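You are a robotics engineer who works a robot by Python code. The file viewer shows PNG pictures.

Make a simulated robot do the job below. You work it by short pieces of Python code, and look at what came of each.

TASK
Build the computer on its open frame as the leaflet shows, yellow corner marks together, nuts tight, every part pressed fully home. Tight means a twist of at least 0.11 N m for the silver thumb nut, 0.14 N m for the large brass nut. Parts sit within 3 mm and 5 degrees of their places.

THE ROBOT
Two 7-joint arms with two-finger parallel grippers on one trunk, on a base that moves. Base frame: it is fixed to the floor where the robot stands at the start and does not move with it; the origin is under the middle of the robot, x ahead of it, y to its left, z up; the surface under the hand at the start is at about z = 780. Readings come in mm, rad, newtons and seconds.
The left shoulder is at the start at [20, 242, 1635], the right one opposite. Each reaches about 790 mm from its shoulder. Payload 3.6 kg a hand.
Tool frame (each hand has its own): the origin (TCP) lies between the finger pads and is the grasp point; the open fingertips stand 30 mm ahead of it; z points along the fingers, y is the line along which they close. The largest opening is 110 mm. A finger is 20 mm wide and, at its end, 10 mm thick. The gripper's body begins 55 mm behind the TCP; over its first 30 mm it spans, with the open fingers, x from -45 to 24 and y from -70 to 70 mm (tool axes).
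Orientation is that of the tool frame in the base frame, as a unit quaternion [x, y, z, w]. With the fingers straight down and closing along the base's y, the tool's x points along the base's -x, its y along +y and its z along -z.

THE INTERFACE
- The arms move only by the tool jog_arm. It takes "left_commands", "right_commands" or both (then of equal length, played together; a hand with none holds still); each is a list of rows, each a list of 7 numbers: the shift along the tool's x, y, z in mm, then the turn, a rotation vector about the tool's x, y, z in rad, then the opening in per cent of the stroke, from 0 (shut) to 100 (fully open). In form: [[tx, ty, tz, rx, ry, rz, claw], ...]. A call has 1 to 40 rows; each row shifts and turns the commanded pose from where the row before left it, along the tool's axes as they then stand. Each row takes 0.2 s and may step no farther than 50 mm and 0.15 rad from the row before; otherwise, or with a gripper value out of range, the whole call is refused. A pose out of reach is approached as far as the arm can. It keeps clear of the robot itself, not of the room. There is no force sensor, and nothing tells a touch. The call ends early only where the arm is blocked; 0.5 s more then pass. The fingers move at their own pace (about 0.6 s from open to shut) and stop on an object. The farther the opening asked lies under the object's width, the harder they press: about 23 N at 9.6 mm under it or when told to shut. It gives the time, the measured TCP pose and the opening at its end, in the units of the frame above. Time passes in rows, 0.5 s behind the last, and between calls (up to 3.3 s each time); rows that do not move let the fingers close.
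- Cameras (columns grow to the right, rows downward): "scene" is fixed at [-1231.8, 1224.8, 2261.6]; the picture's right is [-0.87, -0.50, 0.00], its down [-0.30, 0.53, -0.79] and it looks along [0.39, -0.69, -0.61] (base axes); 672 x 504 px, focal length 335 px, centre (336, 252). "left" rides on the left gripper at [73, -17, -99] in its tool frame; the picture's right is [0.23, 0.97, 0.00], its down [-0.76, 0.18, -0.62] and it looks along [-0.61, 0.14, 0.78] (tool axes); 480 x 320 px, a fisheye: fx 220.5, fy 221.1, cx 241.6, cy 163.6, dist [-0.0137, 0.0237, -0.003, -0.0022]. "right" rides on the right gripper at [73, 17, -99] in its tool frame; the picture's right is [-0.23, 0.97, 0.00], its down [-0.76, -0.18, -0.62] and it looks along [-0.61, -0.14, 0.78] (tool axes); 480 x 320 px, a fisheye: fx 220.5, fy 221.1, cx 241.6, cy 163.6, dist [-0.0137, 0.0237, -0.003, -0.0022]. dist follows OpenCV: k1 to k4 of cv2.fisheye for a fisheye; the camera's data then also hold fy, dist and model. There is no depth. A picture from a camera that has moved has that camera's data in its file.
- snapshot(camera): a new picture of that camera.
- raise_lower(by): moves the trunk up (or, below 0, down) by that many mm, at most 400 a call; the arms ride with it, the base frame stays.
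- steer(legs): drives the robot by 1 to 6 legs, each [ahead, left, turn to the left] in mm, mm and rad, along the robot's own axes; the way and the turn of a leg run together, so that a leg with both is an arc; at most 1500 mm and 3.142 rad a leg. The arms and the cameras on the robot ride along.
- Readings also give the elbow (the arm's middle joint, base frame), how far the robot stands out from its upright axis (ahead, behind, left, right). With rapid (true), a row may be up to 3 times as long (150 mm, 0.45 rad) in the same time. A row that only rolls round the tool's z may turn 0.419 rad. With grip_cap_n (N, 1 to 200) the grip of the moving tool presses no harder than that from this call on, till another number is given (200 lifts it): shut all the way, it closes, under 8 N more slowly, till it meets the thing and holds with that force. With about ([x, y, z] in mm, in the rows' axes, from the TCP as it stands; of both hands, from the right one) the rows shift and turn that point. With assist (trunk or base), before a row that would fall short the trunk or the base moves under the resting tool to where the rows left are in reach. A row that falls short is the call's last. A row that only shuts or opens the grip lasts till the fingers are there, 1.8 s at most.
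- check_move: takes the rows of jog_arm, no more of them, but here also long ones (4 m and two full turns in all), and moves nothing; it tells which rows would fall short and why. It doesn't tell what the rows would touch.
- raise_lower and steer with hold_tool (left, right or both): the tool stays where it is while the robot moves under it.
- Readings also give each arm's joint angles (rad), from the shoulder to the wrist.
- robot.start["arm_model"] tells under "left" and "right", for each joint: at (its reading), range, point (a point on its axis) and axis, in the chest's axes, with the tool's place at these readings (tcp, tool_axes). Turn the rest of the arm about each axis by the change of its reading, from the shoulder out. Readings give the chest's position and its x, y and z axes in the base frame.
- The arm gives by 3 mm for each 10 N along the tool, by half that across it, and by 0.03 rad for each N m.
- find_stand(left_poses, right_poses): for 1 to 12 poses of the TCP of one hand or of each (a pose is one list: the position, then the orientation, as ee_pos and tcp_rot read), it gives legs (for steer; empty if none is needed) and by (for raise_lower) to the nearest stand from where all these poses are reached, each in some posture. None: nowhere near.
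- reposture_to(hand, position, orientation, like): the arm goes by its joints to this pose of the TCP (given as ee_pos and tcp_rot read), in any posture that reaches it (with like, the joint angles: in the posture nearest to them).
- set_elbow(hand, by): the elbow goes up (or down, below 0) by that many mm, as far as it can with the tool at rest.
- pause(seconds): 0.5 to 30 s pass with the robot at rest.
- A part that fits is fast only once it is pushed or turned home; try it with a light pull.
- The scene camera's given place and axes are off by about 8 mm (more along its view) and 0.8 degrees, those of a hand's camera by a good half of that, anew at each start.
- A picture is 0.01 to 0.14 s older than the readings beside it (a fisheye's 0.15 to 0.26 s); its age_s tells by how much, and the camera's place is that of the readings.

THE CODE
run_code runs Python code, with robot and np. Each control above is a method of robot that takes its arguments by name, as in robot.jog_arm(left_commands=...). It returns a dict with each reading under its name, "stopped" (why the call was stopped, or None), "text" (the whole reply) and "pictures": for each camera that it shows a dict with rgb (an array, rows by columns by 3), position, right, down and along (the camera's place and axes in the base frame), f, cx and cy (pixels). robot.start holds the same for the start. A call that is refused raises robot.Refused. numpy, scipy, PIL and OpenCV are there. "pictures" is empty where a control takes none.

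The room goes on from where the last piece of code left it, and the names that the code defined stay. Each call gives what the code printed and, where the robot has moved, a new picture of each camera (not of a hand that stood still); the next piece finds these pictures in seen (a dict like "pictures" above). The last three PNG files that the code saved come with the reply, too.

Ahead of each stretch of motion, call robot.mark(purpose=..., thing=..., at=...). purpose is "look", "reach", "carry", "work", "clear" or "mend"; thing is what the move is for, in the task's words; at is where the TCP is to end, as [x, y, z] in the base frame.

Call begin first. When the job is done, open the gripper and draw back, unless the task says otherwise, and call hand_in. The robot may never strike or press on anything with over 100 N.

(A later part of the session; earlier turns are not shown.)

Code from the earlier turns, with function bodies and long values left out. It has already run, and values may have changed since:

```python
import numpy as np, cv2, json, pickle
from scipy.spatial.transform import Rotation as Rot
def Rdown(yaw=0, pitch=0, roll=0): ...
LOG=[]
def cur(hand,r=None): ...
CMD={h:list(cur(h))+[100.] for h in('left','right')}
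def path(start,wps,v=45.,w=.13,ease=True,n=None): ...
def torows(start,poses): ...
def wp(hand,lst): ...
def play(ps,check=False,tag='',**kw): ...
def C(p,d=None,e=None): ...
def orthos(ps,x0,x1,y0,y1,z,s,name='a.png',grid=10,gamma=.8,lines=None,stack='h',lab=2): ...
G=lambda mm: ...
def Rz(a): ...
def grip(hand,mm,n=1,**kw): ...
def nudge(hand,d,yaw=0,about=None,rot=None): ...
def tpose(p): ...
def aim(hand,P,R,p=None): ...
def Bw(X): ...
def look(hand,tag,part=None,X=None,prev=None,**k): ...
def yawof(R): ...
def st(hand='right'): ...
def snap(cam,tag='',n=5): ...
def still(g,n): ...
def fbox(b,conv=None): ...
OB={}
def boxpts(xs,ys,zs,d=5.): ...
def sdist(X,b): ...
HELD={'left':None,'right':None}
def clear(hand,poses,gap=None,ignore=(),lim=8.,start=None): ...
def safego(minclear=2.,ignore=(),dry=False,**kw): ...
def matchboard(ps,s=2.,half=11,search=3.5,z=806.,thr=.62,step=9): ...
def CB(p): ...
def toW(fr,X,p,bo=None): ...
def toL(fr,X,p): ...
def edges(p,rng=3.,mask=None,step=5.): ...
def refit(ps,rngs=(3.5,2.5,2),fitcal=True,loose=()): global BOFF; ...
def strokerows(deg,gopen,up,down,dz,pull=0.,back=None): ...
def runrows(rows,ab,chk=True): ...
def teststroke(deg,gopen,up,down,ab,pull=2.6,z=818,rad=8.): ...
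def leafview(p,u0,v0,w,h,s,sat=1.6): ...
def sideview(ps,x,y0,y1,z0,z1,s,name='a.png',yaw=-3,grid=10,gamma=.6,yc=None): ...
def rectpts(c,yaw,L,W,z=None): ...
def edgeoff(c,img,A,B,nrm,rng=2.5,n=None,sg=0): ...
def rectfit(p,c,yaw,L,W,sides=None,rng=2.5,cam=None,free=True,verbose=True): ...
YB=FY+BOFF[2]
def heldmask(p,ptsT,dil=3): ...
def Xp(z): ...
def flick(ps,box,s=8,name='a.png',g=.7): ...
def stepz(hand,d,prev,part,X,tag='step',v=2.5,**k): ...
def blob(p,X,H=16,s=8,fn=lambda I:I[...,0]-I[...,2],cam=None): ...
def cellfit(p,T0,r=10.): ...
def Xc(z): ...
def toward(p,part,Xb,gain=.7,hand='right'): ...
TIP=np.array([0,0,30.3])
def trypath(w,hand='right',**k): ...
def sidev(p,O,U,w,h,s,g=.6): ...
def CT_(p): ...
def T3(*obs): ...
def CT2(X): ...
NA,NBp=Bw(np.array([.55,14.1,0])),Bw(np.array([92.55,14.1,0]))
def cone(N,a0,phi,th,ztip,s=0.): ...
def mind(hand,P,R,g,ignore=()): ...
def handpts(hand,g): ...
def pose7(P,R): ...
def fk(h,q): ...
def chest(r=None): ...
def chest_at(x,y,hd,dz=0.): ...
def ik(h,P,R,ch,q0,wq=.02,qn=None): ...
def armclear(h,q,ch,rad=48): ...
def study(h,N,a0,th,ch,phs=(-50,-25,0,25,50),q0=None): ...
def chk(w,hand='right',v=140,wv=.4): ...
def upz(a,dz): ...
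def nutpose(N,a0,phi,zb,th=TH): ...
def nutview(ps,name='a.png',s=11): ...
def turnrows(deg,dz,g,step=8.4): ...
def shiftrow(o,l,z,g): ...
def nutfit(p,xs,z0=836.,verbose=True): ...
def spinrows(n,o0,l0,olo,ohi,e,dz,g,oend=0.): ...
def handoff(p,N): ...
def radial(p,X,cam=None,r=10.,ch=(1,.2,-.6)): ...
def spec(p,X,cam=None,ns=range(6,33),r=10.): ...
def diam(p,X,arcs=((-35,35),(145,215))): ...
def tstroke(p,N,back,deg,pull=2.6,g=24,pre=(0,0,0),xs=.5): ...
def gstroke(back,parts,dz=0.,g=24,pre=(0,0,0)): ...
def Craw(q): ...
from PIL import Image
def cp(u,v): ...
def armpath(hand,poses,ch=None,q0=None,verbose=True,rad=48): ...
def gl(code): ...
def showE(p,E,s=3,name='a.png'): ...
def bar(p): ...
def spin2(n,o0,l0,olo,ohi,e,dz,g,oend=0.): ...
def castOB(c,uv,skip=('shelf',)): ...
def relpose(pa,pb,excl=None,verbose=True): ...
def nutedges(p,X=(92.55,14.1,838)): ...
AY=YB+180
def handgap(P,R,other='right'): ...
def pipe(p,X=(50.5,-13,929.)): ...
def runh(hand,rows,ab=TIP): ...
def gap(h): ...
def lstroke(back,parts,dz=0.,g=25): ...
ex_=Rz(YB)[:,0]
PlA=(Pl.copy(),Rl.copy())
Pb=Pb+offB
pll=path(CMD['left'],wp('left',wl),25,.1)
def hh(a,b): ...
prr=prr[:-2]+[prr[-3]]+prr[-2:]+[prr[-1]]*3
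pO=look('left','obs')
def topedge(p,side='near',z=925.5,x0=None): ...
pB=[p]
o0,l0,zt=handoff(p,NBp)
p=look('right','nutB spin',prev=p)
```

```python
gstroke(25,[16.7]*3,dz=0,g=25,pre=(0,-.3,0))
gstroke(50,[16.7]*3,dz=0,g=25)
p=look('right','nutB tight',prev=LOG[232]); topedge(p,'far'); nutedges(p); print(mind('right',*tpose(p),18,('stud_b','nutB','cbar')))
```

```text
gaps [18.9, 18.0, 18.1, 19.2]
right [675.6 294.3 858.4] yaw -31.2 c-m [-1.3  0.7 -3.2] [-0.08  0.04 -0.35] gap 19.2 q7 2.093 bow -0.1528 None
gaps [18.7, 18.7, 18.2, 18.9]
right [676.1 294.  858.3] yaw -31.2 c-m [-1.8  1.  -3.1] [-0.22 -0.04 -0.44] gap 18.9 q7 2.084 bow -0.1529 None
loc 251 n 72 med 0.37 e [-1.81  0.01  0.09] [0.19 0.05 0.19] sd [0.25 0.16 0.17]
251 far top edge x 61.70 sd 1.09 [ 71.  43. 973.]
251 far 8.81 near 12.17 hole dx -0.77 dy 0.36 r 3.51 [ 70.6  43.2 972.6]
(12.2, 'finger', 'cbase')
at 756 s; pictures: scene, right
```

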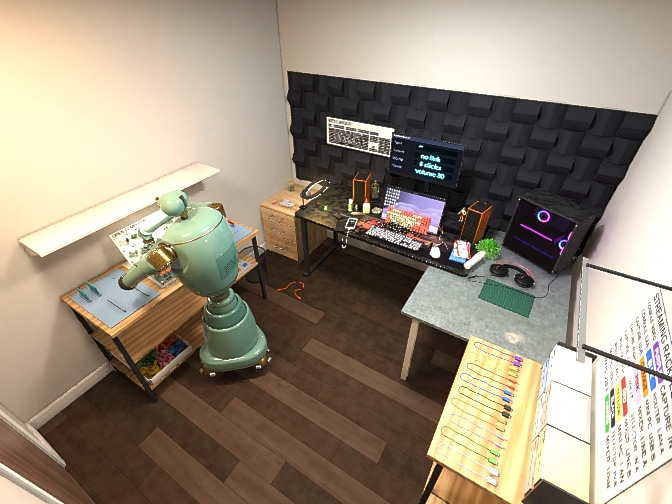

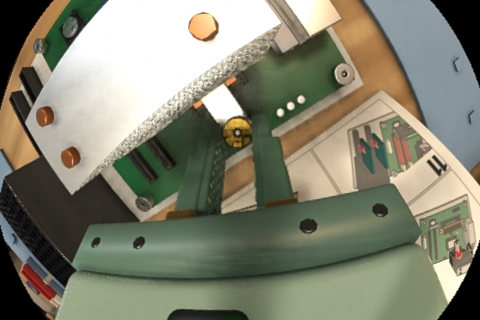

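```python
print(OB['ramA'],OB['ramB'])
print([(i,LOG[i]['tag'],C(LOG[i])['position'].round().tolist(),round(yawof(tpose(LOG[i])[1]))) for i in list(range(133,138))+[191,192,193,215,216,217]])
orthos([LOG[i] for i in(191,193,215,216)],550,715,-355,-255,825,3.5,'a.png',10)
Image.fromarray(np.vstack([np.hstack([LOG[i]['rgb'] for i in r_]) for r_ in((133,135,137),(191,215,217))])).save('b.png')
orthos([CB(LOG[i]) for i in(246,248,214)],-55,100,-100,-10,882,4.5,'c.png',10);
```

```text
{'c': array([ 633. , -278. ,  807.5]), 'h': array([72. ,  9. , 20.5]), 'R': array([[ 0.999,  0.052,  0.   ],
       [-0.052,  0.999, -0.   ],
       [-0.   ,  0.   ,  1.   ]])} {'c': array([ 630. , -329. ,  807.5]), 'h': array([72. ,  9. , 20.5]), 'R': array([[ 0.999,  0.052,  0.   ],
       [-0.052,  0.999, -0.   ],
       [-0.   ,  0.   ,  1.   ]])}
[(133, 'cell hover', [659.0, -285.0, 946.0], -6), (134, 'cell low', [657.0, -281.0, 922.0], -6), (135, 'cell low2', [658.0, -282.0, 916.0], -6), (136, 'cell grip', [657.0, -282.0, 916.0], -6), (137, 'cell lift', [656.0, -283.0, 961.0], -6), (191, 'brassA hover', [470.0, -326.0, 978.0], 95), (192, 'brassA low', [464.0, -326.0, 941.0], 95), (193, 'brassA grip', [466.0, -327.0, 941.0], 95), (215, 'brassB hover', [746.0, -179.0, 982.0], 60), (216, 'brassB low', [743.0, -176.0, 939.0], 60), (217, 'brassB grip', [743.0, -179.0, 938.0], 60)]
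at 756 s; pictures: a.png, b.png, c.png
```

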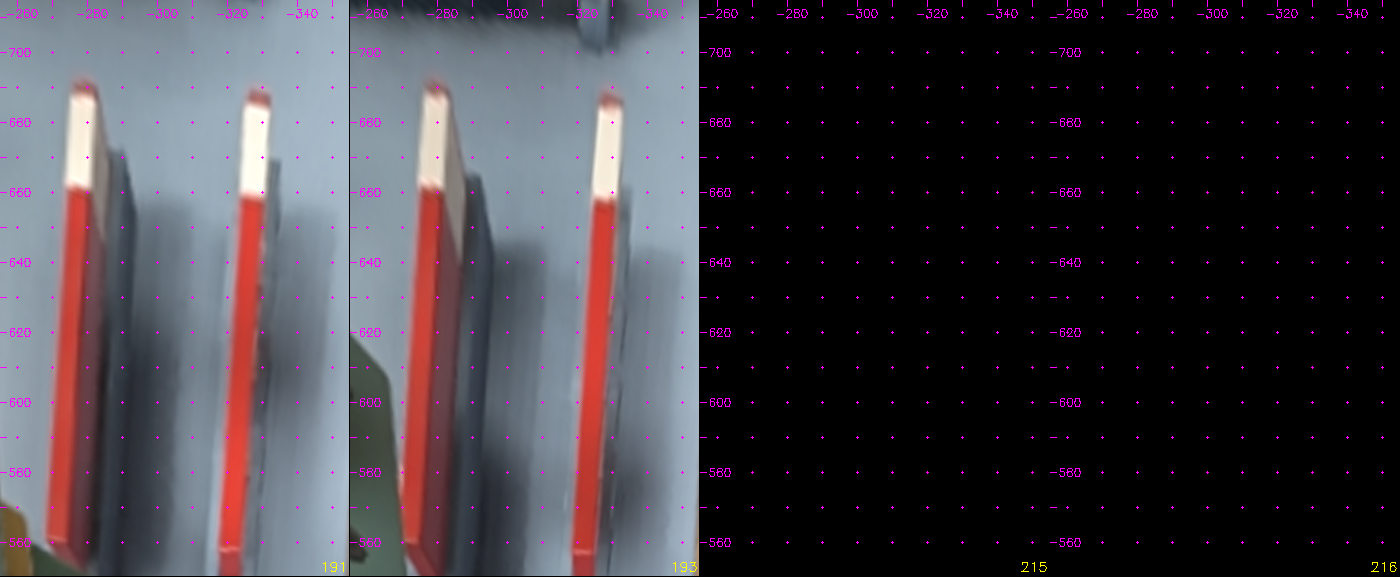

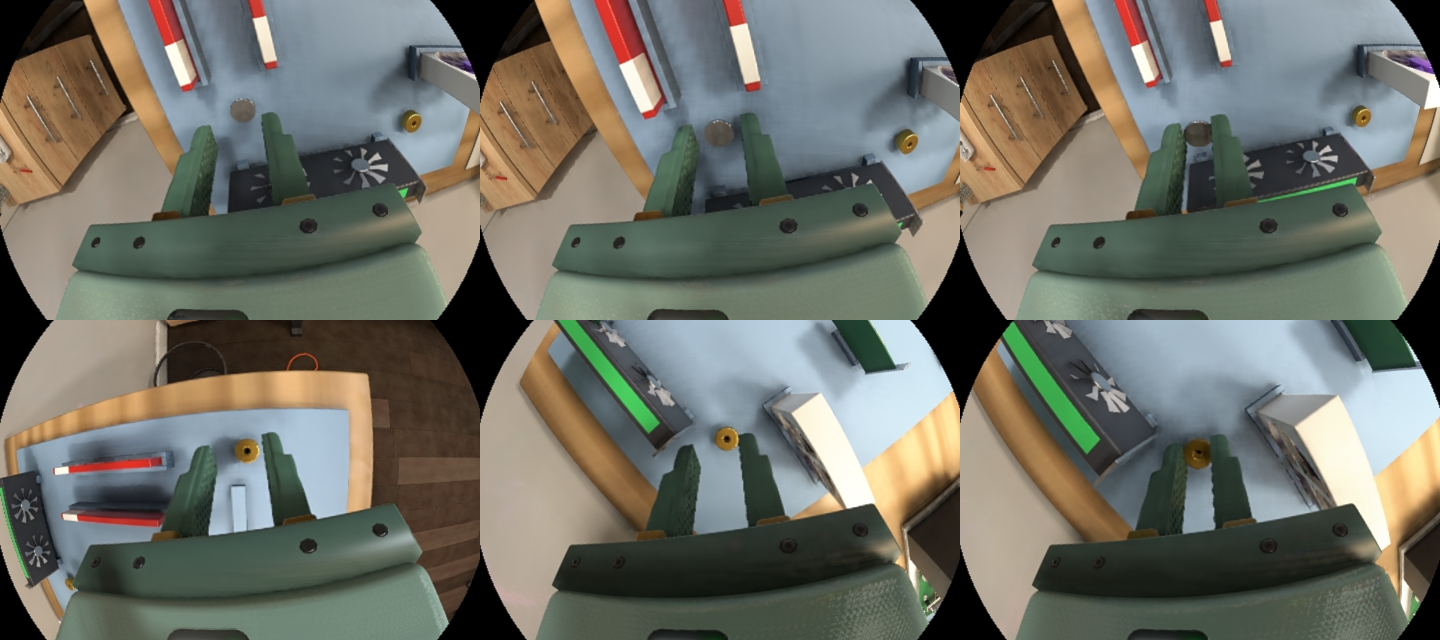

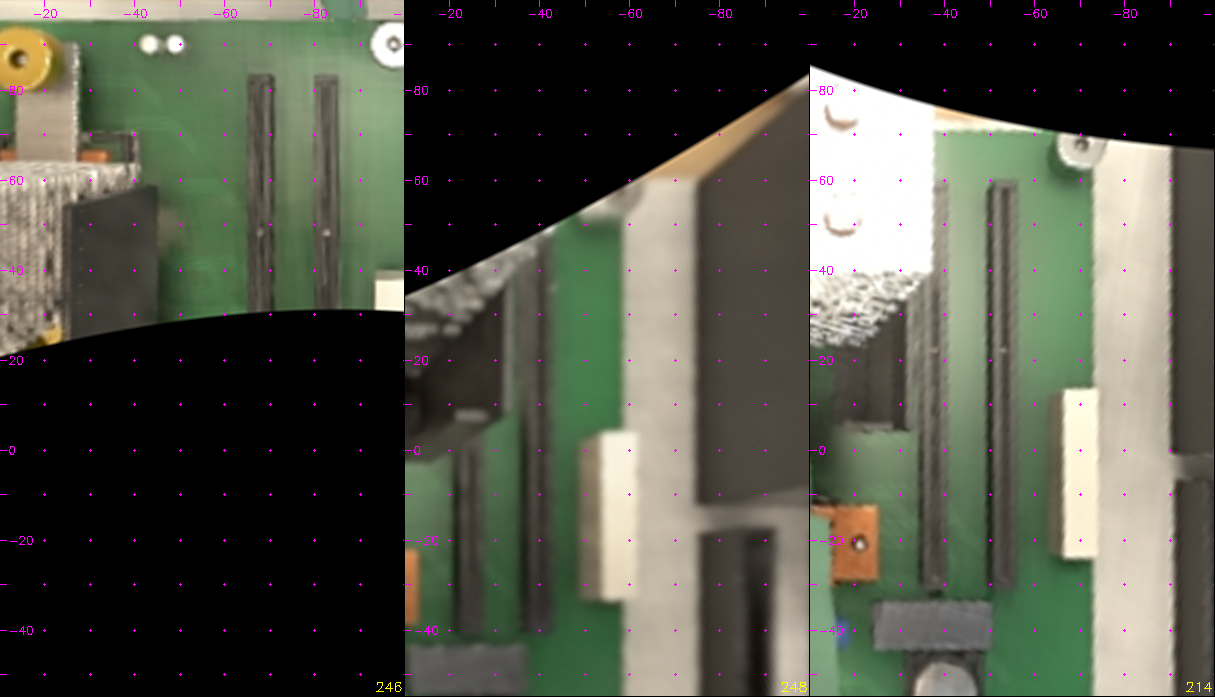

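```python
for k in('fins','pipes'): OB[k]['h']=OB[k]['h']-[2.2,0,0]; OB[k]['c']=OB[k]['c']+1.6*Rz(YB)[:,0]
def bbox(x0,x1,y0,y1,z0,z1): return dict(c=Bw(np.array([(x0+x1)/2,(y0+y1)/2,(z0+z1)/2])),h=np.array([x1-x0,y1-y0,z1-z0])/2.,R=Rz(YB))
OB['railR']=bbox(6,63,-31,-21,830,894); OB['railL']=bbox(6,63,50,60,830,894)
OB['ramA']['c'][:2]=[627.5,-274.6]; OB['ramB']['c'][:2]=[624.5,-325.3]
def tippose(X,R): return np.array(X,float)-R@TIP
Pc,Rc0,_=CMD['right']; RAMY=176.8
Rh_=Rdown(RAMY,-15); Ph_=tippose([627.5,-274.6,848],Rh_)+[-2,2,-2]
wr=[(Pc+[3,0,20],Rdown(YB-15,-17),G(30)),(np.array([690,200,925.]),Rdown(10,-12),G(28)),(np.array([650,60,945.]),Rdown(70,-3),G(26)),(np.array([610,-150,935.]),Rdown(140,-8),G(24)),(Ph_,Rh_,G(24))]
prr=path(CMD['right'],wp('right',wr),45,.149)
P1,R1=cone(NA,AY,0,17,831); dP=PlA[0]-P1+np.array([-.5,1.,-.3])*0; print(dP)
dP=np.array([1.2,-.7,1.3])
Pa,Ra=cone(NA,AY,24,17,829.6); Pa=Pa+dP
wl=[(cone(NA,AY,8,17,850)[0]+dP-5*ex_,Rdown(AY+8,-17),G(28)),(Pa,Ra,G(28))]
pll=path(CMD['left'],wp('left',wl),14,.08)
sv=CMD['right'][2]; CMD['right'][2]=G(30); prr=path(CMD['right'],wp('right',wr),45,.149); CMD['right'][2]=sv
pll=[tuple(CMD['left'])]*5+pll
clear('left',pll,ignore=('stud_a','cbar')); clear('right',prr,ignore=('stud_b','cbar','nutB'),lim=15); armpath('right',prr)
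print([hh(pll[min(i,len(pll)-1)],b) for i,b in enumerate(prr[:16])],len(prr),len(pll))
print(robot.check_move(left_commands=torows(CMD['left'],pll))['text'],robot.check_move(right_commands=torows(CMD['right'],prr))['text'])
```

```text
[ 1.593 -1.245  1.36 ]
left clearance <8: {('finger', 'railR'): (0.5, 15), ('finger', 'nutA'): (0.4, 15), ('finger', 'ssd1'): (2.3, 15)} of 16 rows
right clearance <15: {('finger', 'fins'): (12.6, 0), ('finger', 'railR'): (13.3, 0), ('finger', 'cbase'): (10.0, 0), ('finger', 'cpipe'): (13.5, 0), ('body', 'fins'): (11.8, 0), ('finger', 'psu'): (9.5, 8)} of 30 rows
(0, 40, 'shelf', np.float64(0.0), [605.0, 19.0, 1131.0], [1.59, 0.27, -1.83, 1.3, 2.25, -1.44, 2.07])
(3, 21, 'shelf', np.float64(0.0), [607.0, 8.0, 1147.0], [1.64, 0.3, -1.8, 1.34, 2.31, -1.6, 1.86])
(6, -5, 'shelf', np.float64(0.0), [602.0, -46.0, 1170.0], [1.72, 0.48, -1.77, 1.51, 2.31, -1.78, 1.56])
(9, 0, 'shelf', np.float64(0.0), [585.0, -99.0, 1177.0], [1.74, 0.66, -1.78, 1.74, 2.22, -1.78, 1.22])
(12, 9, 'shelf', np.float64(0.0), [557.0, -153.0, 1182.0], [1.76, 0.85, -1.78, 1.93, 2.12, -1.78, 0.84])
(15, 18, 'shelf', np.float64(0.0), [514.0, -204.0, 1182.0], [1.78, 1.07, -1.79, 2.08, 2.04, -1.77, 0.38])
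(18, 32, 'shelf', np.float64(0.0), [458.0, -247.0, 1178.0], [1.78, 1.29, -1.81, 2.15, 1.96, -1.77, -0.16])
(21, 49, 'shelf', np.float64(0.0), [393.0, -277.0, 1174.0], [1.78, 1.52, -1.82, 2.18, 1.87, -1.72, -0.79])
(24, 72, 'shelf', np.float64(0.0), [335.0, -290.0, 1171.0], [1.76, 1.71, -1.83, 2.11, 1.75, -1.56, -1.47])
(27, 104, 'shelf', np.float64(0.0), [306.0, -292.0, 1170.0], [1.7, 1.8, -1.89, 1.94, 1.66, -1.24, -2.19])
(29, 119, 'shelf', np.float64(0.0), [303.0, -292.0, 1171.0], [1.68, 1.81, -1.93, 1.81, 1.69, -1.09, -2.56])
arm min (6, -5, 'shelf')
[np.float64(39.0), np.float64(37.0), np.float64(36.0), np.float64(37.0), np.float64(35.0), np.float64(47.0), np.float64(71.0), np.float64(72.0), np.float64(77.0), np.float64(79.0), np.float64(83.0), np.float64(85.0), np.float64(87.0), np.float64(96.0), np.float64(111.0), np.float64(133.0)] 30 16
every row is in reach every row is in reach
at 756 s; pictures: scene
```

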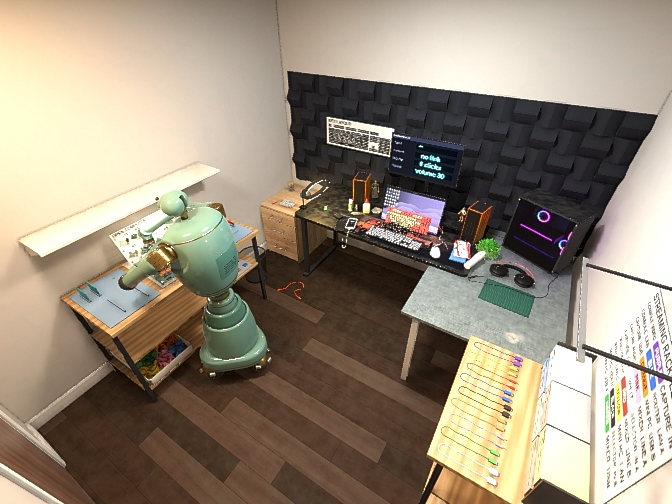

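```python
wr=[(Pc+[3,0,20],Rdown(YB-15,-17),G(30)),(np.array([672,215,895.]),Rdown(0,-10),G(28)),(np.array([622,175,940.]),Rdown(15,3),G(27)),(np.array([590,30,945.]),Rdown(70,0),G(26)),(np.array([600,-150,925.]),Rdown(140,-8),G(24)),(Ph_,Rh_,G(24))]
Pa,Ra=cone(NA,AY,18,17,829.8); Pa=Pa+[1.3,-.9,1.3]
wl=[(cone(NA,AY,8,17,850)[0]+dP-5*ex_,Rdown(AY+8,-17),G(27)),(Pa,Ra,G(26.5))]
pll=path(CMD['left'],wp('left',wl),14,.08)
sv=CMD['right'][2]; CMD['right'][2]=G(30); prr=path(CMD['right'],wp('right',wr),45,.149); CMD['right'][2]=sv
pll=[tuple(CMD['left'])]*12+pll
clear('left',pll,ignore=('stud_a','cbar','nutA')); clear('right',prr,ignore=('stud_b','cbar','nutB'),lim=15); armpath('right',prr)
print([hh(pll[min(i,len(pll)-1)],b) for i,b in enumerate(prr[:20])],len(prr),len(pll))
print(robot.check_move(left_commands=torows(CMD['left'],pll))['text'],robot.check_move(right_commands=torows(CMD['right'],prr))['text'])
```

```text
left clearance <8: {('finger', 'railR'): (1.7, 21), ('finger', 'ssd1'): (3.5, 21)} of 22 rows
right clearance <15: {('finger', 'fins'): (12.6, 0), ('finger', 'railR'): (13.3, 0), ('finger', 'cbase'): (10.0, 0), ('finger', 'cpipe'): (13.5, 0), ('body', 'fins'): (11.8, 0), ('finger', 'psu'): (15.0, 8)} of 31 rows
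(0, 40, 'shelf', np.float64(0.0), [605.0, 19.0, 1131.0], [1.59, 0.27, -1.83, 1.3, 2.25, -1.44, 2.07])
(3, 25, 'shelf', np.float64(0.0), [607.0, 2.0, 1145.0], [1.63, 0.32, -1.81, 1.38, 2.26, -1.57, 1.89])
(6, 13, 'shelf', np.float64(0.0), [596.0, -68.0, 1166.0], [1.7, 0.55, -1.79, 1.76, 2.09, -1.63, 1.77])
(9, 33, 'shelf', np.float64(0.0), [570.0, -131.0, 1181.0], [1.76, 0.77, -1.78, 2.13, 1.95, -1.66, 1.64])
(12, 52, 'shelf', np.float64(0.0), [530.0, -187.0, 1181.0], [1.77, 0.99, -1.79, 2.24, 1.96, -1.67, 1.13])
(15, 58, 'shelf', np.float64(0.0), [479.0, -233.0, 1180.0], [1.78, 1.21, -1.8, 2.31, 1.99, -1.71, 0.57])
(18, 61, 'shelf', np.float64(0.0), [433.0, -261.0, 1176.0], [1.77, 1.38, -1.82, 2.29, 1.94, -1.74, 0.01])
(21, 67, 'shelf', np.float64(0.0), [386.0, -279.0, 1173.0], [1.76, 1.54, -1.83, 2.26, 1.86, -1.71, -0.6])
(24, 75, 'shelf', np.float64(0.0), [343.0, -289.0, 1171.0], [1.75, 1.68, -1.83, 2.18, 1.78, -1.62, -1.25])
(27, 99, 'shelf', np.float64(0.0), [310.0, -292.0, 1170.0], [1.71, 1.79, -1.88, 2.02, 1.65, -1.33, -1.95])
(30, 119, 'shelf', np.float64(0.0), [303.0, -292.0, 1171.0], [1.67, 1.81, -1.92, 1.81, 1.69, -1.09, -2.56])
(30, 119, 'shelf', np.float64(0.0), [303.0, -292.0, 1171.0], [1.67, 1.81, -1.92, 1.81, 1.69, -1.09, -2.56])
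arm min (6, 13, 'shelf')
[np.float64(39.0), np.float64(37.0), np.float64(36.0), np.float64(32.0), np.float64(27.0), np.float64(46.0), np.float64(40.0), np.float64(41.0), np.float64(44.0), np.float64(62.0), np.float64(84.0), np.float64(99.0), np.float64(103.0), np.float64(109.0), np.float64(124.0), np.float64(148.0), np.float64(171.0), np.float64(194.0), np.float64(218.0), np.float64(233.0)] 31 22
every row is in reach every row is in reach
at 756 s; pictures: scene
```

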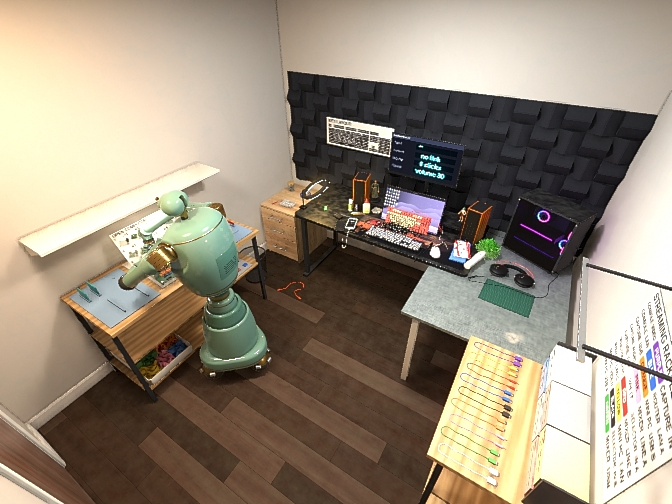

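```python
robot.mark(purpose='reach',thing='RAM module',at=[float(a) for a in Ph_])
grip('right',30,1)
play({'left':pll,'right':prr+[prr[-1]]*2}); st('left'); st('right')
pA=look('left','nutA back',prev=LOG[245]); print(np.round(handoff(pA,NA),2),(CMD['left'][0]-tpose(pA)[0]).round(1)); topedge(pA); nutfit(pA,.55,835)
pR=snap('right','ramA hover')
Image.fromarray(np.vstack([pA['rgb'],pR['rgb']])).resize((960,1280),Image.LANCZOS).save('a.png')
```

```text
left [567.9 306.2 857.4] yaw -168.7 c-m [1.1 0.3 2.7] [-0.35 -0.27  0.12] gap 26.7 q7 -0.75 bow -0.1545 None
right [ 618.9 -270.4  875.9] yaw 176.6 c-m [-1.2 -1.8 -0.6] [-0.09  0.18  0.14] gap 24.8 q7 -2.559 bow -0.1545 None
loc 252 n 43 med 0.1 e [-1.37  0.02  0.31] [ 0.07  0.02 -0.15] sd [0.38 0.31 0.31]
[  0.92   0.32 830.  ] [ 2.1 -0.3  1.1]
252 near top edge x 30.75 sd 0.24 [ 23.  39. 977.]
nutfit 252 [ 0.63 13.08] r 10.091 -> top z 836.3 n 72 cam [ 23.  39. 977.]
at 764 s; pictures: scene, right, left, a.png
```

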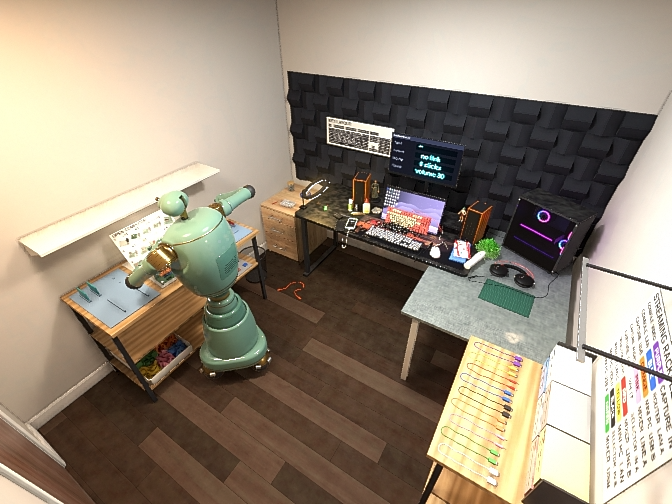

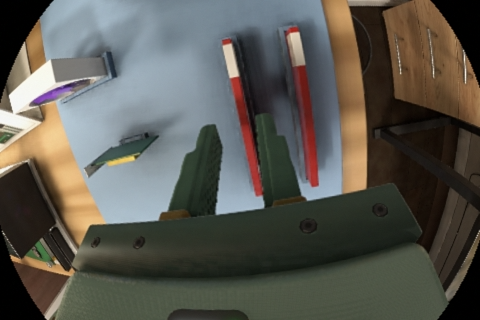

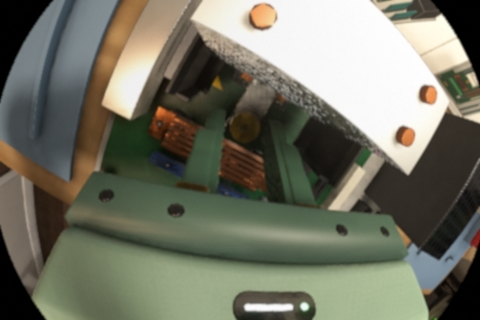

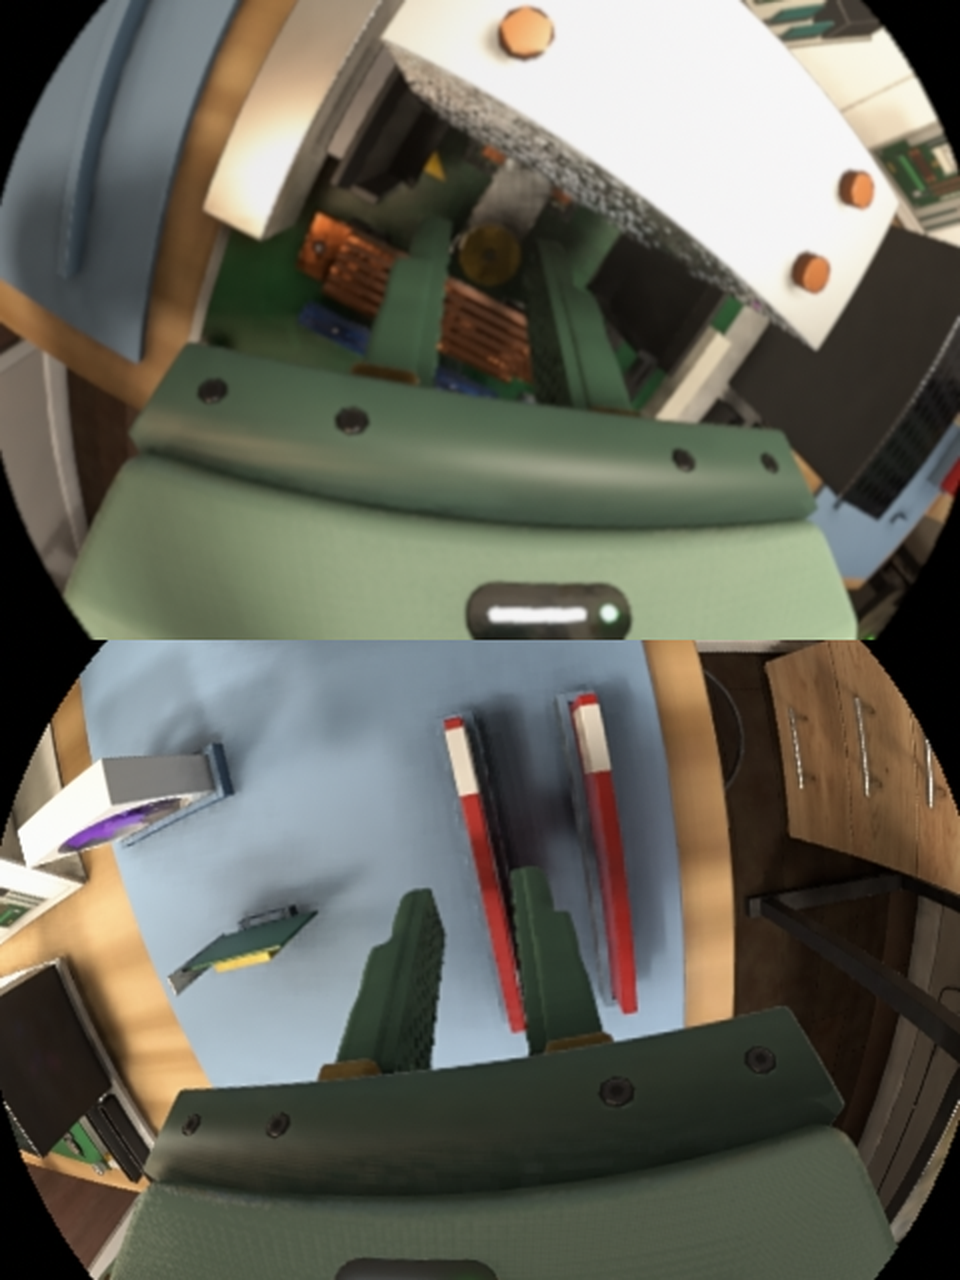

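```python
robot.mark(purpose='work',thing='large brass nut',at=[float(a) for a in cur('left')[0]])
runh('left',[shiftrow(-.6,0,-.5,G(26.5))]+still(0,3)); out=[gap('left')]
for d in(-14,-14,-14): runh('left',turnrows(d,0,0)); out.append(gap('left'))
print(out)
lstroke(44,[-14.7]*3,g=24)
```

```text
[18.4, 18.0, 18.0, 18.0]
gaps [18.0, 18.0, 18.0, 18.1]
left [569.6 313.8 858.5] yaw 149.4 c-m [ 1.  -0.9  1.1] [-0.31 -0.15  0.02] gap 18.1 q7 -1.738 bow -0.1526 None
at 774 s; pictures: scene, left
```

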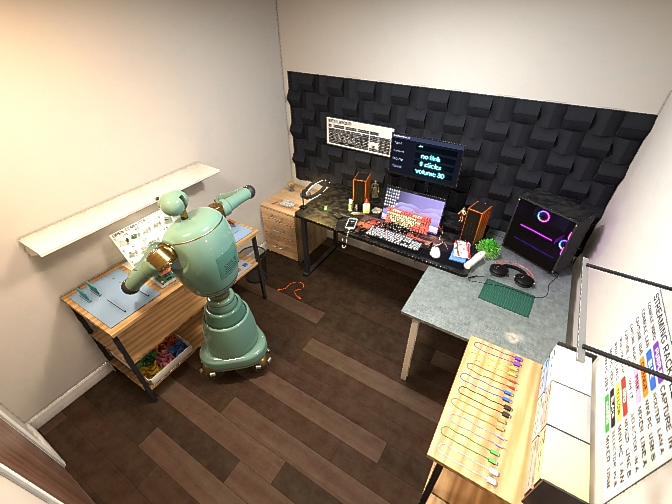

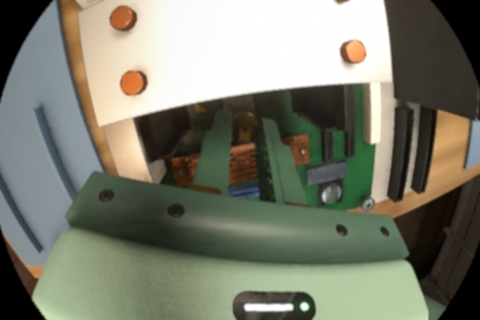

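```python
lstroke(44,[-14.7]*3,g=24)
pA=look('left','nutA t',prev=LOG[236]); print(np.round(handoff(pA,NA),2)); topedge(pA); topedge(LOG[236],x0=27)
```

```text
gaps [18.1, 18.1, 18.5, 18.9]
left [569.2 312.4 858.1] yaw 149.4 c-m [1.4 0.5 1.5] [-0.15 -0.44 -0.07] gap 18.9 q7 -1.742 bow -0.1522 None
loc 254 n 63 med 0.44 e [-0.89 -2.87  1.21] [0.02 0.15 0.14] sd [0.61 0.37 0.58]
[ -1.63   2.34 830.52]
254 near top edge x 31.60 sd 0.66 [ 37.  16. 977.]
236 near top edge x 26.70 sd 0.00 [ 36.  18. 977.]
at 780 s; pictures: scene
```

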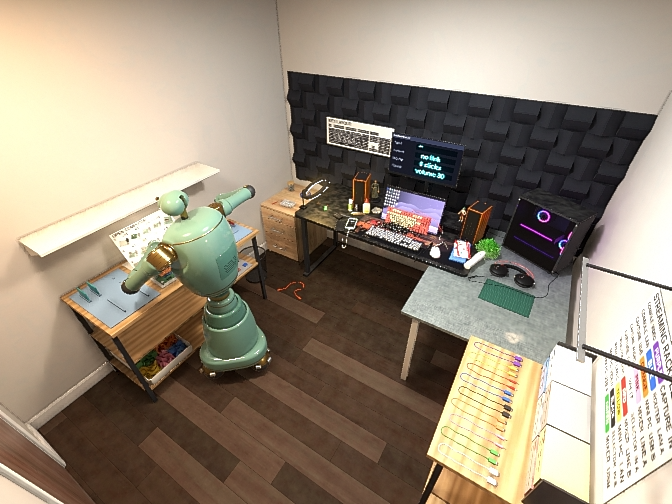

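```python
lstroke(46,[-11.5]*4,g=24)
```

```text
gaps [19.0, 18.4, 17.9, 17.9, 18.7]
left [570.4 313.3 857.8] yaw 149.3 c-m [ 0.2 -0.4  1.8] [-0.1  -0.2   0.06] gap 18.7 q7 -1.751 bow -0.1523 None
at 788 s; pictures: scene
```

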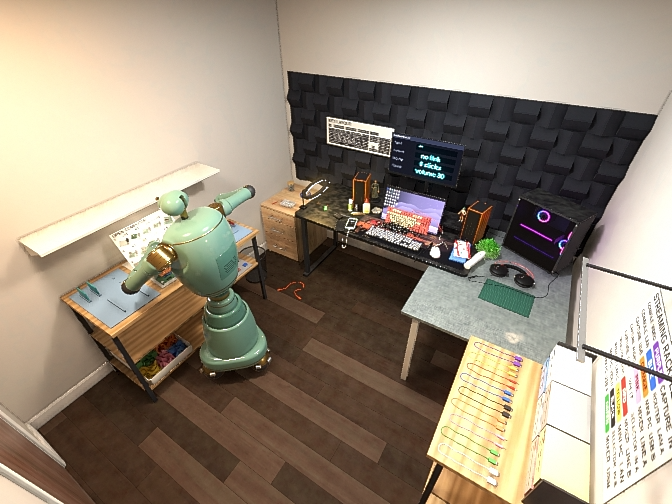

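```python
pR=snap('right','ramA hover'); st()
for z in(822.,824.):
    a=rectfit(pR,[627.5,-274.6,z],-3.2,132,6.8,sides={'+y':[(-60,28)],'-y':[(-60,28)],'+x':[(-1.5,1.5)],'-x':[(-1.5,1.5)]})
orthos([pR,LOG[191],LOG[135]],550,705,-345,-255,823,5,'a.png',10);
```

```text
right [ 618.9 -270.5  875.8] yaw 176.5 c-m [-1.2 -1.7 -0.5] [-0.1   0.18  0.25] gap 24.8 q7 -2.557 bow -0.1523 None
rect 255 [ 625.99 -275.47  822.  ] yaw -4.02 L 132.98 W 7.56 med 0.12 n 76
rect 255 [ 626.41 -275.68  824.  ] yaw -4.03 L 131.45 W 7.46 med 0.11 n 76
at 788 s; pictures: a.png
```

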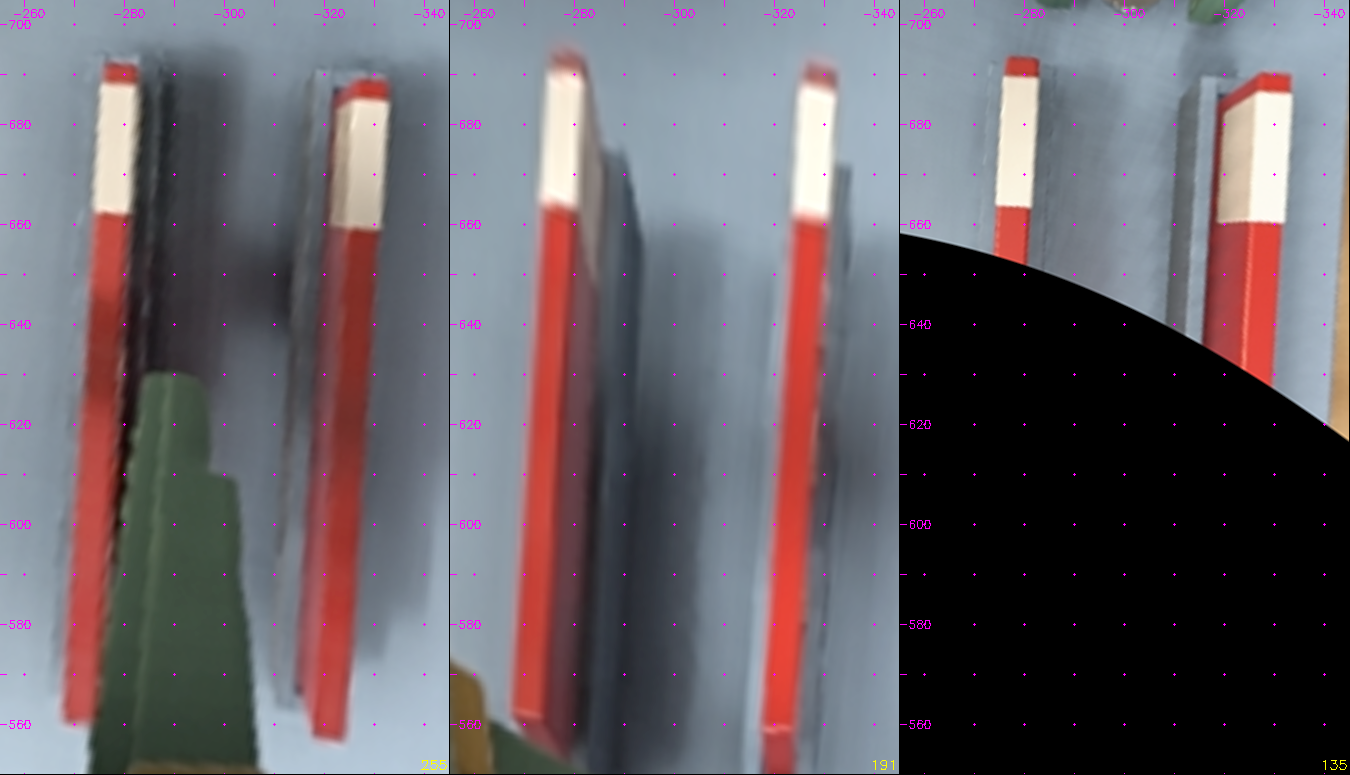

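```python
RAMY=176.5; Rg=Rdown(RAMY,-15); Pg,Rg_=aim('right',tippose([626.6,-275.6,814],Rg),Rg,pR)
Pl,Rl,_=CMD['left']
robot.mark(purpose='reach',thing='RAM module',at=[float(a) for a in Pg])
grip('left',25,1)
Pu,Ru=cone(NA,AY,0,17,853); Pu=Pu+[1.3,-.9,1.3]-4*ex_
ok=safego(left=[(Pl+[0,0,8],Rdown(AY-10,-17),G(25)),(Pu,Ru,G(25))],right=[(Pg,Rg_,G(18))],v=12,w=.1,minclear=1,ignore=('nutA','stud_a','cbar','ramA','ssd1','railL'),hold=3); st('left'); st()
pA=look('left','nutA done',prev=LOG[234]); topedge(pA); nutfit(pA,.55,835)
pR1=snap('right','ramA low')
for z in(824.,826.):
    for q_ in(pR,pR1): a=rectfit(q_,[626.5,-275.6,z],-3.5,131,7,sides={'+y':[(-30,28)],'-y':[(15,28)],'+x':[(-1.5,1.5)],'-x':[(-1.5,1.5)]})
Image.fromarray(np.vstack([pA['rgb'],pR1['rgb']])).resize((960,1280),Image.LANCZOS).save('a.png')
```

```text
left clearance <8: {('finger', 'railR'): (5.8, 6)} of 7 rows
right clearance <8: none of 5 rows
every row is in reach
left [563.5 310.6 882.6] yaw 173.4 c-m [ 1.4 -0.9  0.7] [-0.18 -0.18  0.13] gap 25.1 q7 -1.094 bow -0.1522 None
right [ 620.  -276.   844.5] yaw 177.1 c-m [-2.   0.2 -1.9] [-0.19  0.02 -0.39] gap 17.8 q7 -2.606 bow -0.1522 None
loc 256 n 107 med 0.16 e [-1.07 -0.76  0.72] [-0.   -0.02 -0.07] sd [0.15 0.21 0.18]
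256 near top edge x 30.30 sd 0.23 [  26.   31. 1001.]
nutfit 256 [ 0.54 13.98] r 10.046 -> top z 835.8 n 72 cam [  26.   31. 1001.]
rect 255 [ 626.41 -275.62  824.  ] yaw -3.92 L 131.41 W 7.44 med 0.08 n 34
rect 257 [ 626.26 -276.49  824.  ] yaw -3.60 L 131.01 W 8.36 med 0.13 n 34
rect 255 [ 626.82 -275.83  826.  ] yaw -3.91 L 129.82 W 7.35 med 0.08 n 34
rect 257 [ 626.81 -276.8   826.  ] yaw -3.64 L 129.08 W 8.21 med 0.1 n 34
at 791 s; pictures: scene, right, left, a.png
```

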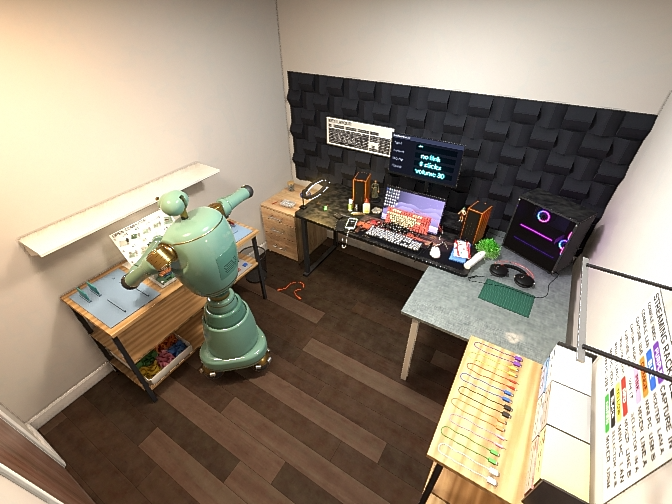

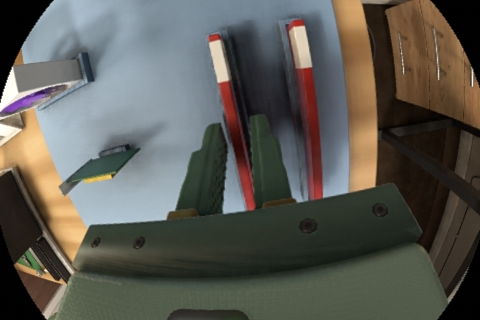

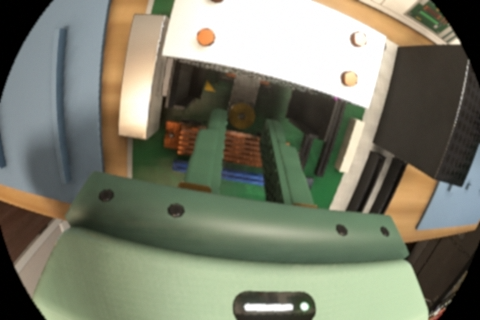

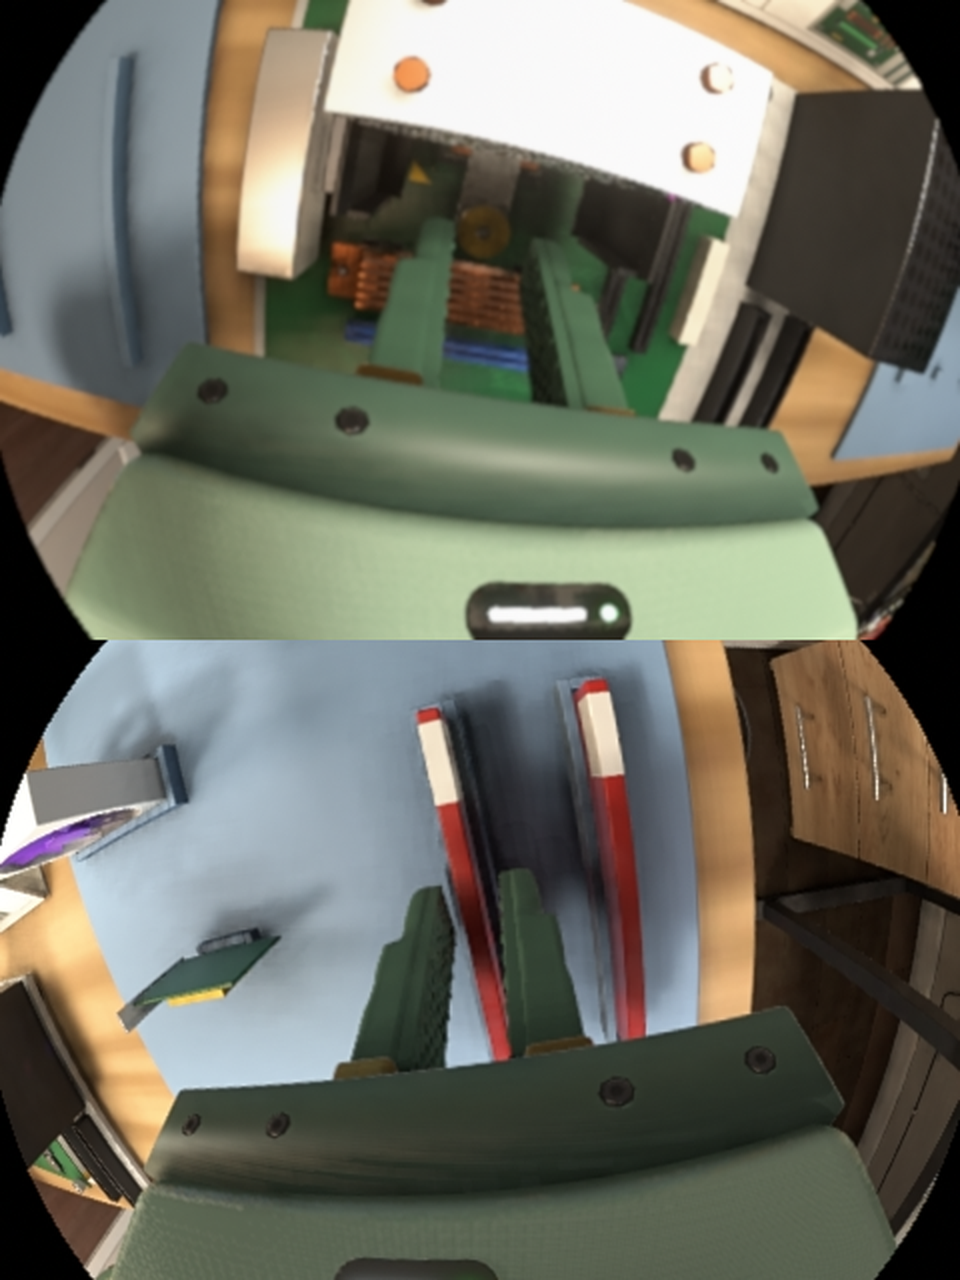

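```python
Pl,Rl,_=CMD['left']
wl=[(Pl+[-14,10,35],Rl,G(25)),(np.array([540,400,945.]),Rdown(-160,-12),G(28)),(np.array([570,520,960.]),Rdown(-80,0),G(30)),(np.array([600,640,945.]),Rdown(-3,12),G(30))]
pll=path(CMD['left'],wp('left',wl),45,.149); clear('left',pll,ignore=('stud_a','cbar','nutA')); armpath('left',pll,verbose=False); print(robot.check_move(left_commands=torows(CMD['left'],pll))['text'])
Pn_,Rn_=nudge('right',[-.6,.3,-.5],-.6,about=CMD['right'][0]+CMD['right'][1]@TIP)
prr=[(Pn_,Rn_,G(16)),(Pn_,Rn_,G(12)),(Pn_,Rn_,G(8)),(Pn_,Rn_,0),(Pn_,Rn_,0)]
play({'left':pll,'right':prr}); st('left'); st()
pR2=snap('right','ramA grip')
for z in(824.,826.): a=rectfit(pR2,[626.5,-275.9,z],-3.5,131,7,sides={'+y':[(20,28),(38,60)],'-y':[(38,60)],'+x':[(-1.5,1.5)]},free=False)
Image.fromarray(pR2['rgb']).resize((1440,960),Image.LANCZOS).save('a.png')
```

```text
left clearance <8: none of 26 rows
arm min (14, 82, 'shelf')
every row is in reach
left [599.8 640.5 943.3] yaw -3.0 c-m [ 0.2 -0.5  1.7] [-0.1  -0.52 -0.01] gap 29.2 q7 1.11 bow -0.1524 None
right [ 619.9 -275.1  843.9] yaw 176.0 c-m [-2.5 -0.4 -1.8] [-0.32  0.03  0.03] gap 6.0 q7 -2.583 bow -0.1524 None
rect 258 [ 626.29 -276.31  824.  ] yaw -2.84 L 131.00 W 7.00 med 0.1 n 22
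rect 258 [ 625.88 -276.55  826.  ] yaw -2.88 L 131.00 W 7.00 med 0.12 n 22
at 796 s; pictures: scene, right, left, a.png
```

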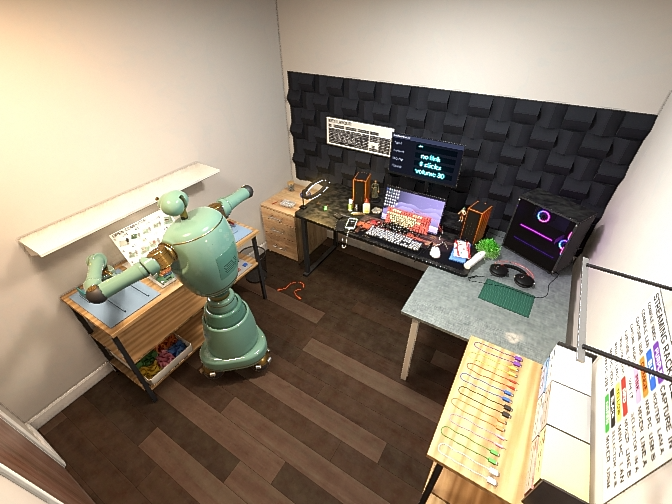

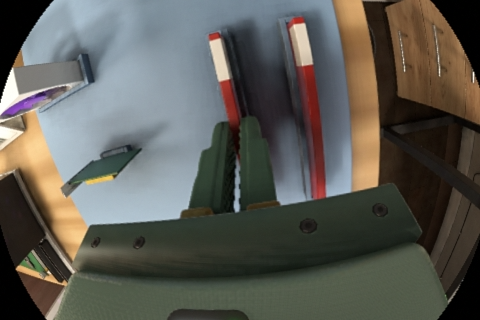

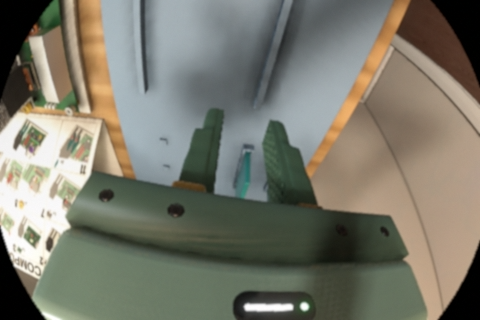

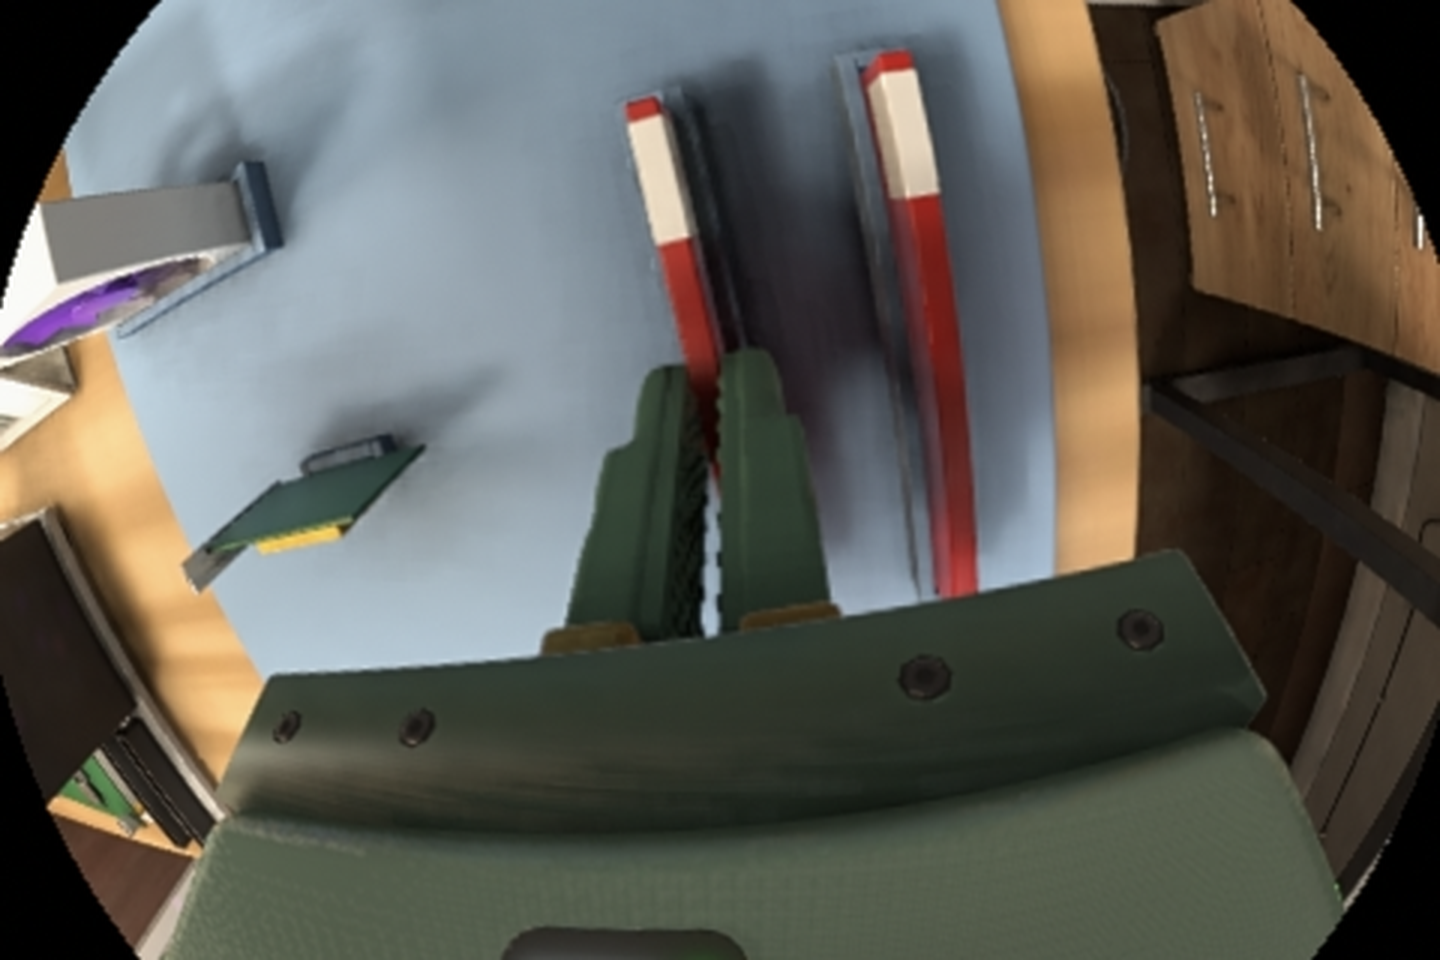

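```python
def setpart(p,Xw,yaw=None):
    """part frame (origin Xw, level, y along the closing line) in the tool frame"""
    P,R=tpose(p); z=R.T@np.array([0,0,1.]); y=np.array([0,1.,0]); z=z-y*(z@y); z/=np.linalg.norm(z); x=np.cross(y,z)
    M=np.c_[x,y,z]
    if yaw is not None and (R@x)@Rz(yaw)[:,0]<0: M=M@np.diag([-1,-1,1.])
    return R.T@(np.array(Xw,float)-P),M
def toolfor(X,Rp,part): 
    R=Rp@part[1].T; return np.array(X,float)-R@part[0],R
def partpose(p,part):
    P,R=tpose(p); return P+R@part[0],R@part[1]
def ang(Rp,yaw=YB): return np.degrees(Rot.from_matrix(Rz(yaw).T@Rp).as_rotvec()).round(2)
RM=setpart(pR2,[626.5,-275.9,825],-3.5); print(RM[0].round(2),RM[1].round(3)); RM[0][1]=0
HELD['right']=boxpts((-65.5,65.5),(-3.5,3.5),(-37,0),5)@RM[1].T+RM[0]
Pc,Rc0,_=CMD['right']
Ph_,Rh_=toolfor(Bw(np.array([22.65,-58,886.])),Rz(YB),RM); Ph_=Ph_+[-2,2,-2]
w=[(Pc+[0,0,26],Rc0,0),(np.array([620,-150,925.]),Rdown(175,-15)),(np.array([612,20,963.]),Rh_),(np.array([590,185,963.]),Rh_),(Ph_+[0,-4,15],Rh_),(Ph_,Rh_)]
pp=path(CMD['right'],wp('right',w),45,.13); armpath('right',pp,verbose=False); clear('right',pp,ignore=('ramA',),lim=20); chk(w,'right',45,.13); print(Ph_)
```

```text
[ 2.87  0.18 20.04] [[ 0.968  0.     0.253]
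 [ 0.    -1.     0.   ]
 [ 0.253  0.    -0.968]]
arm min (13, 38, 'shelf')
right clearance <20: {('held', 'table'): (11.3, 0), ('held', 'card'): (8.0, 3), ('held', 'fan'): (15.8, 4), ('held', 'psu'): (15.1, 11), ('finger', 'fins'): (9.4, 15), ('finger', 'railR'): (3.2, 15)} of 16 rows
every row is in reach
[580.43  237.958 902.664]
at 796 s; pictures: scene
```

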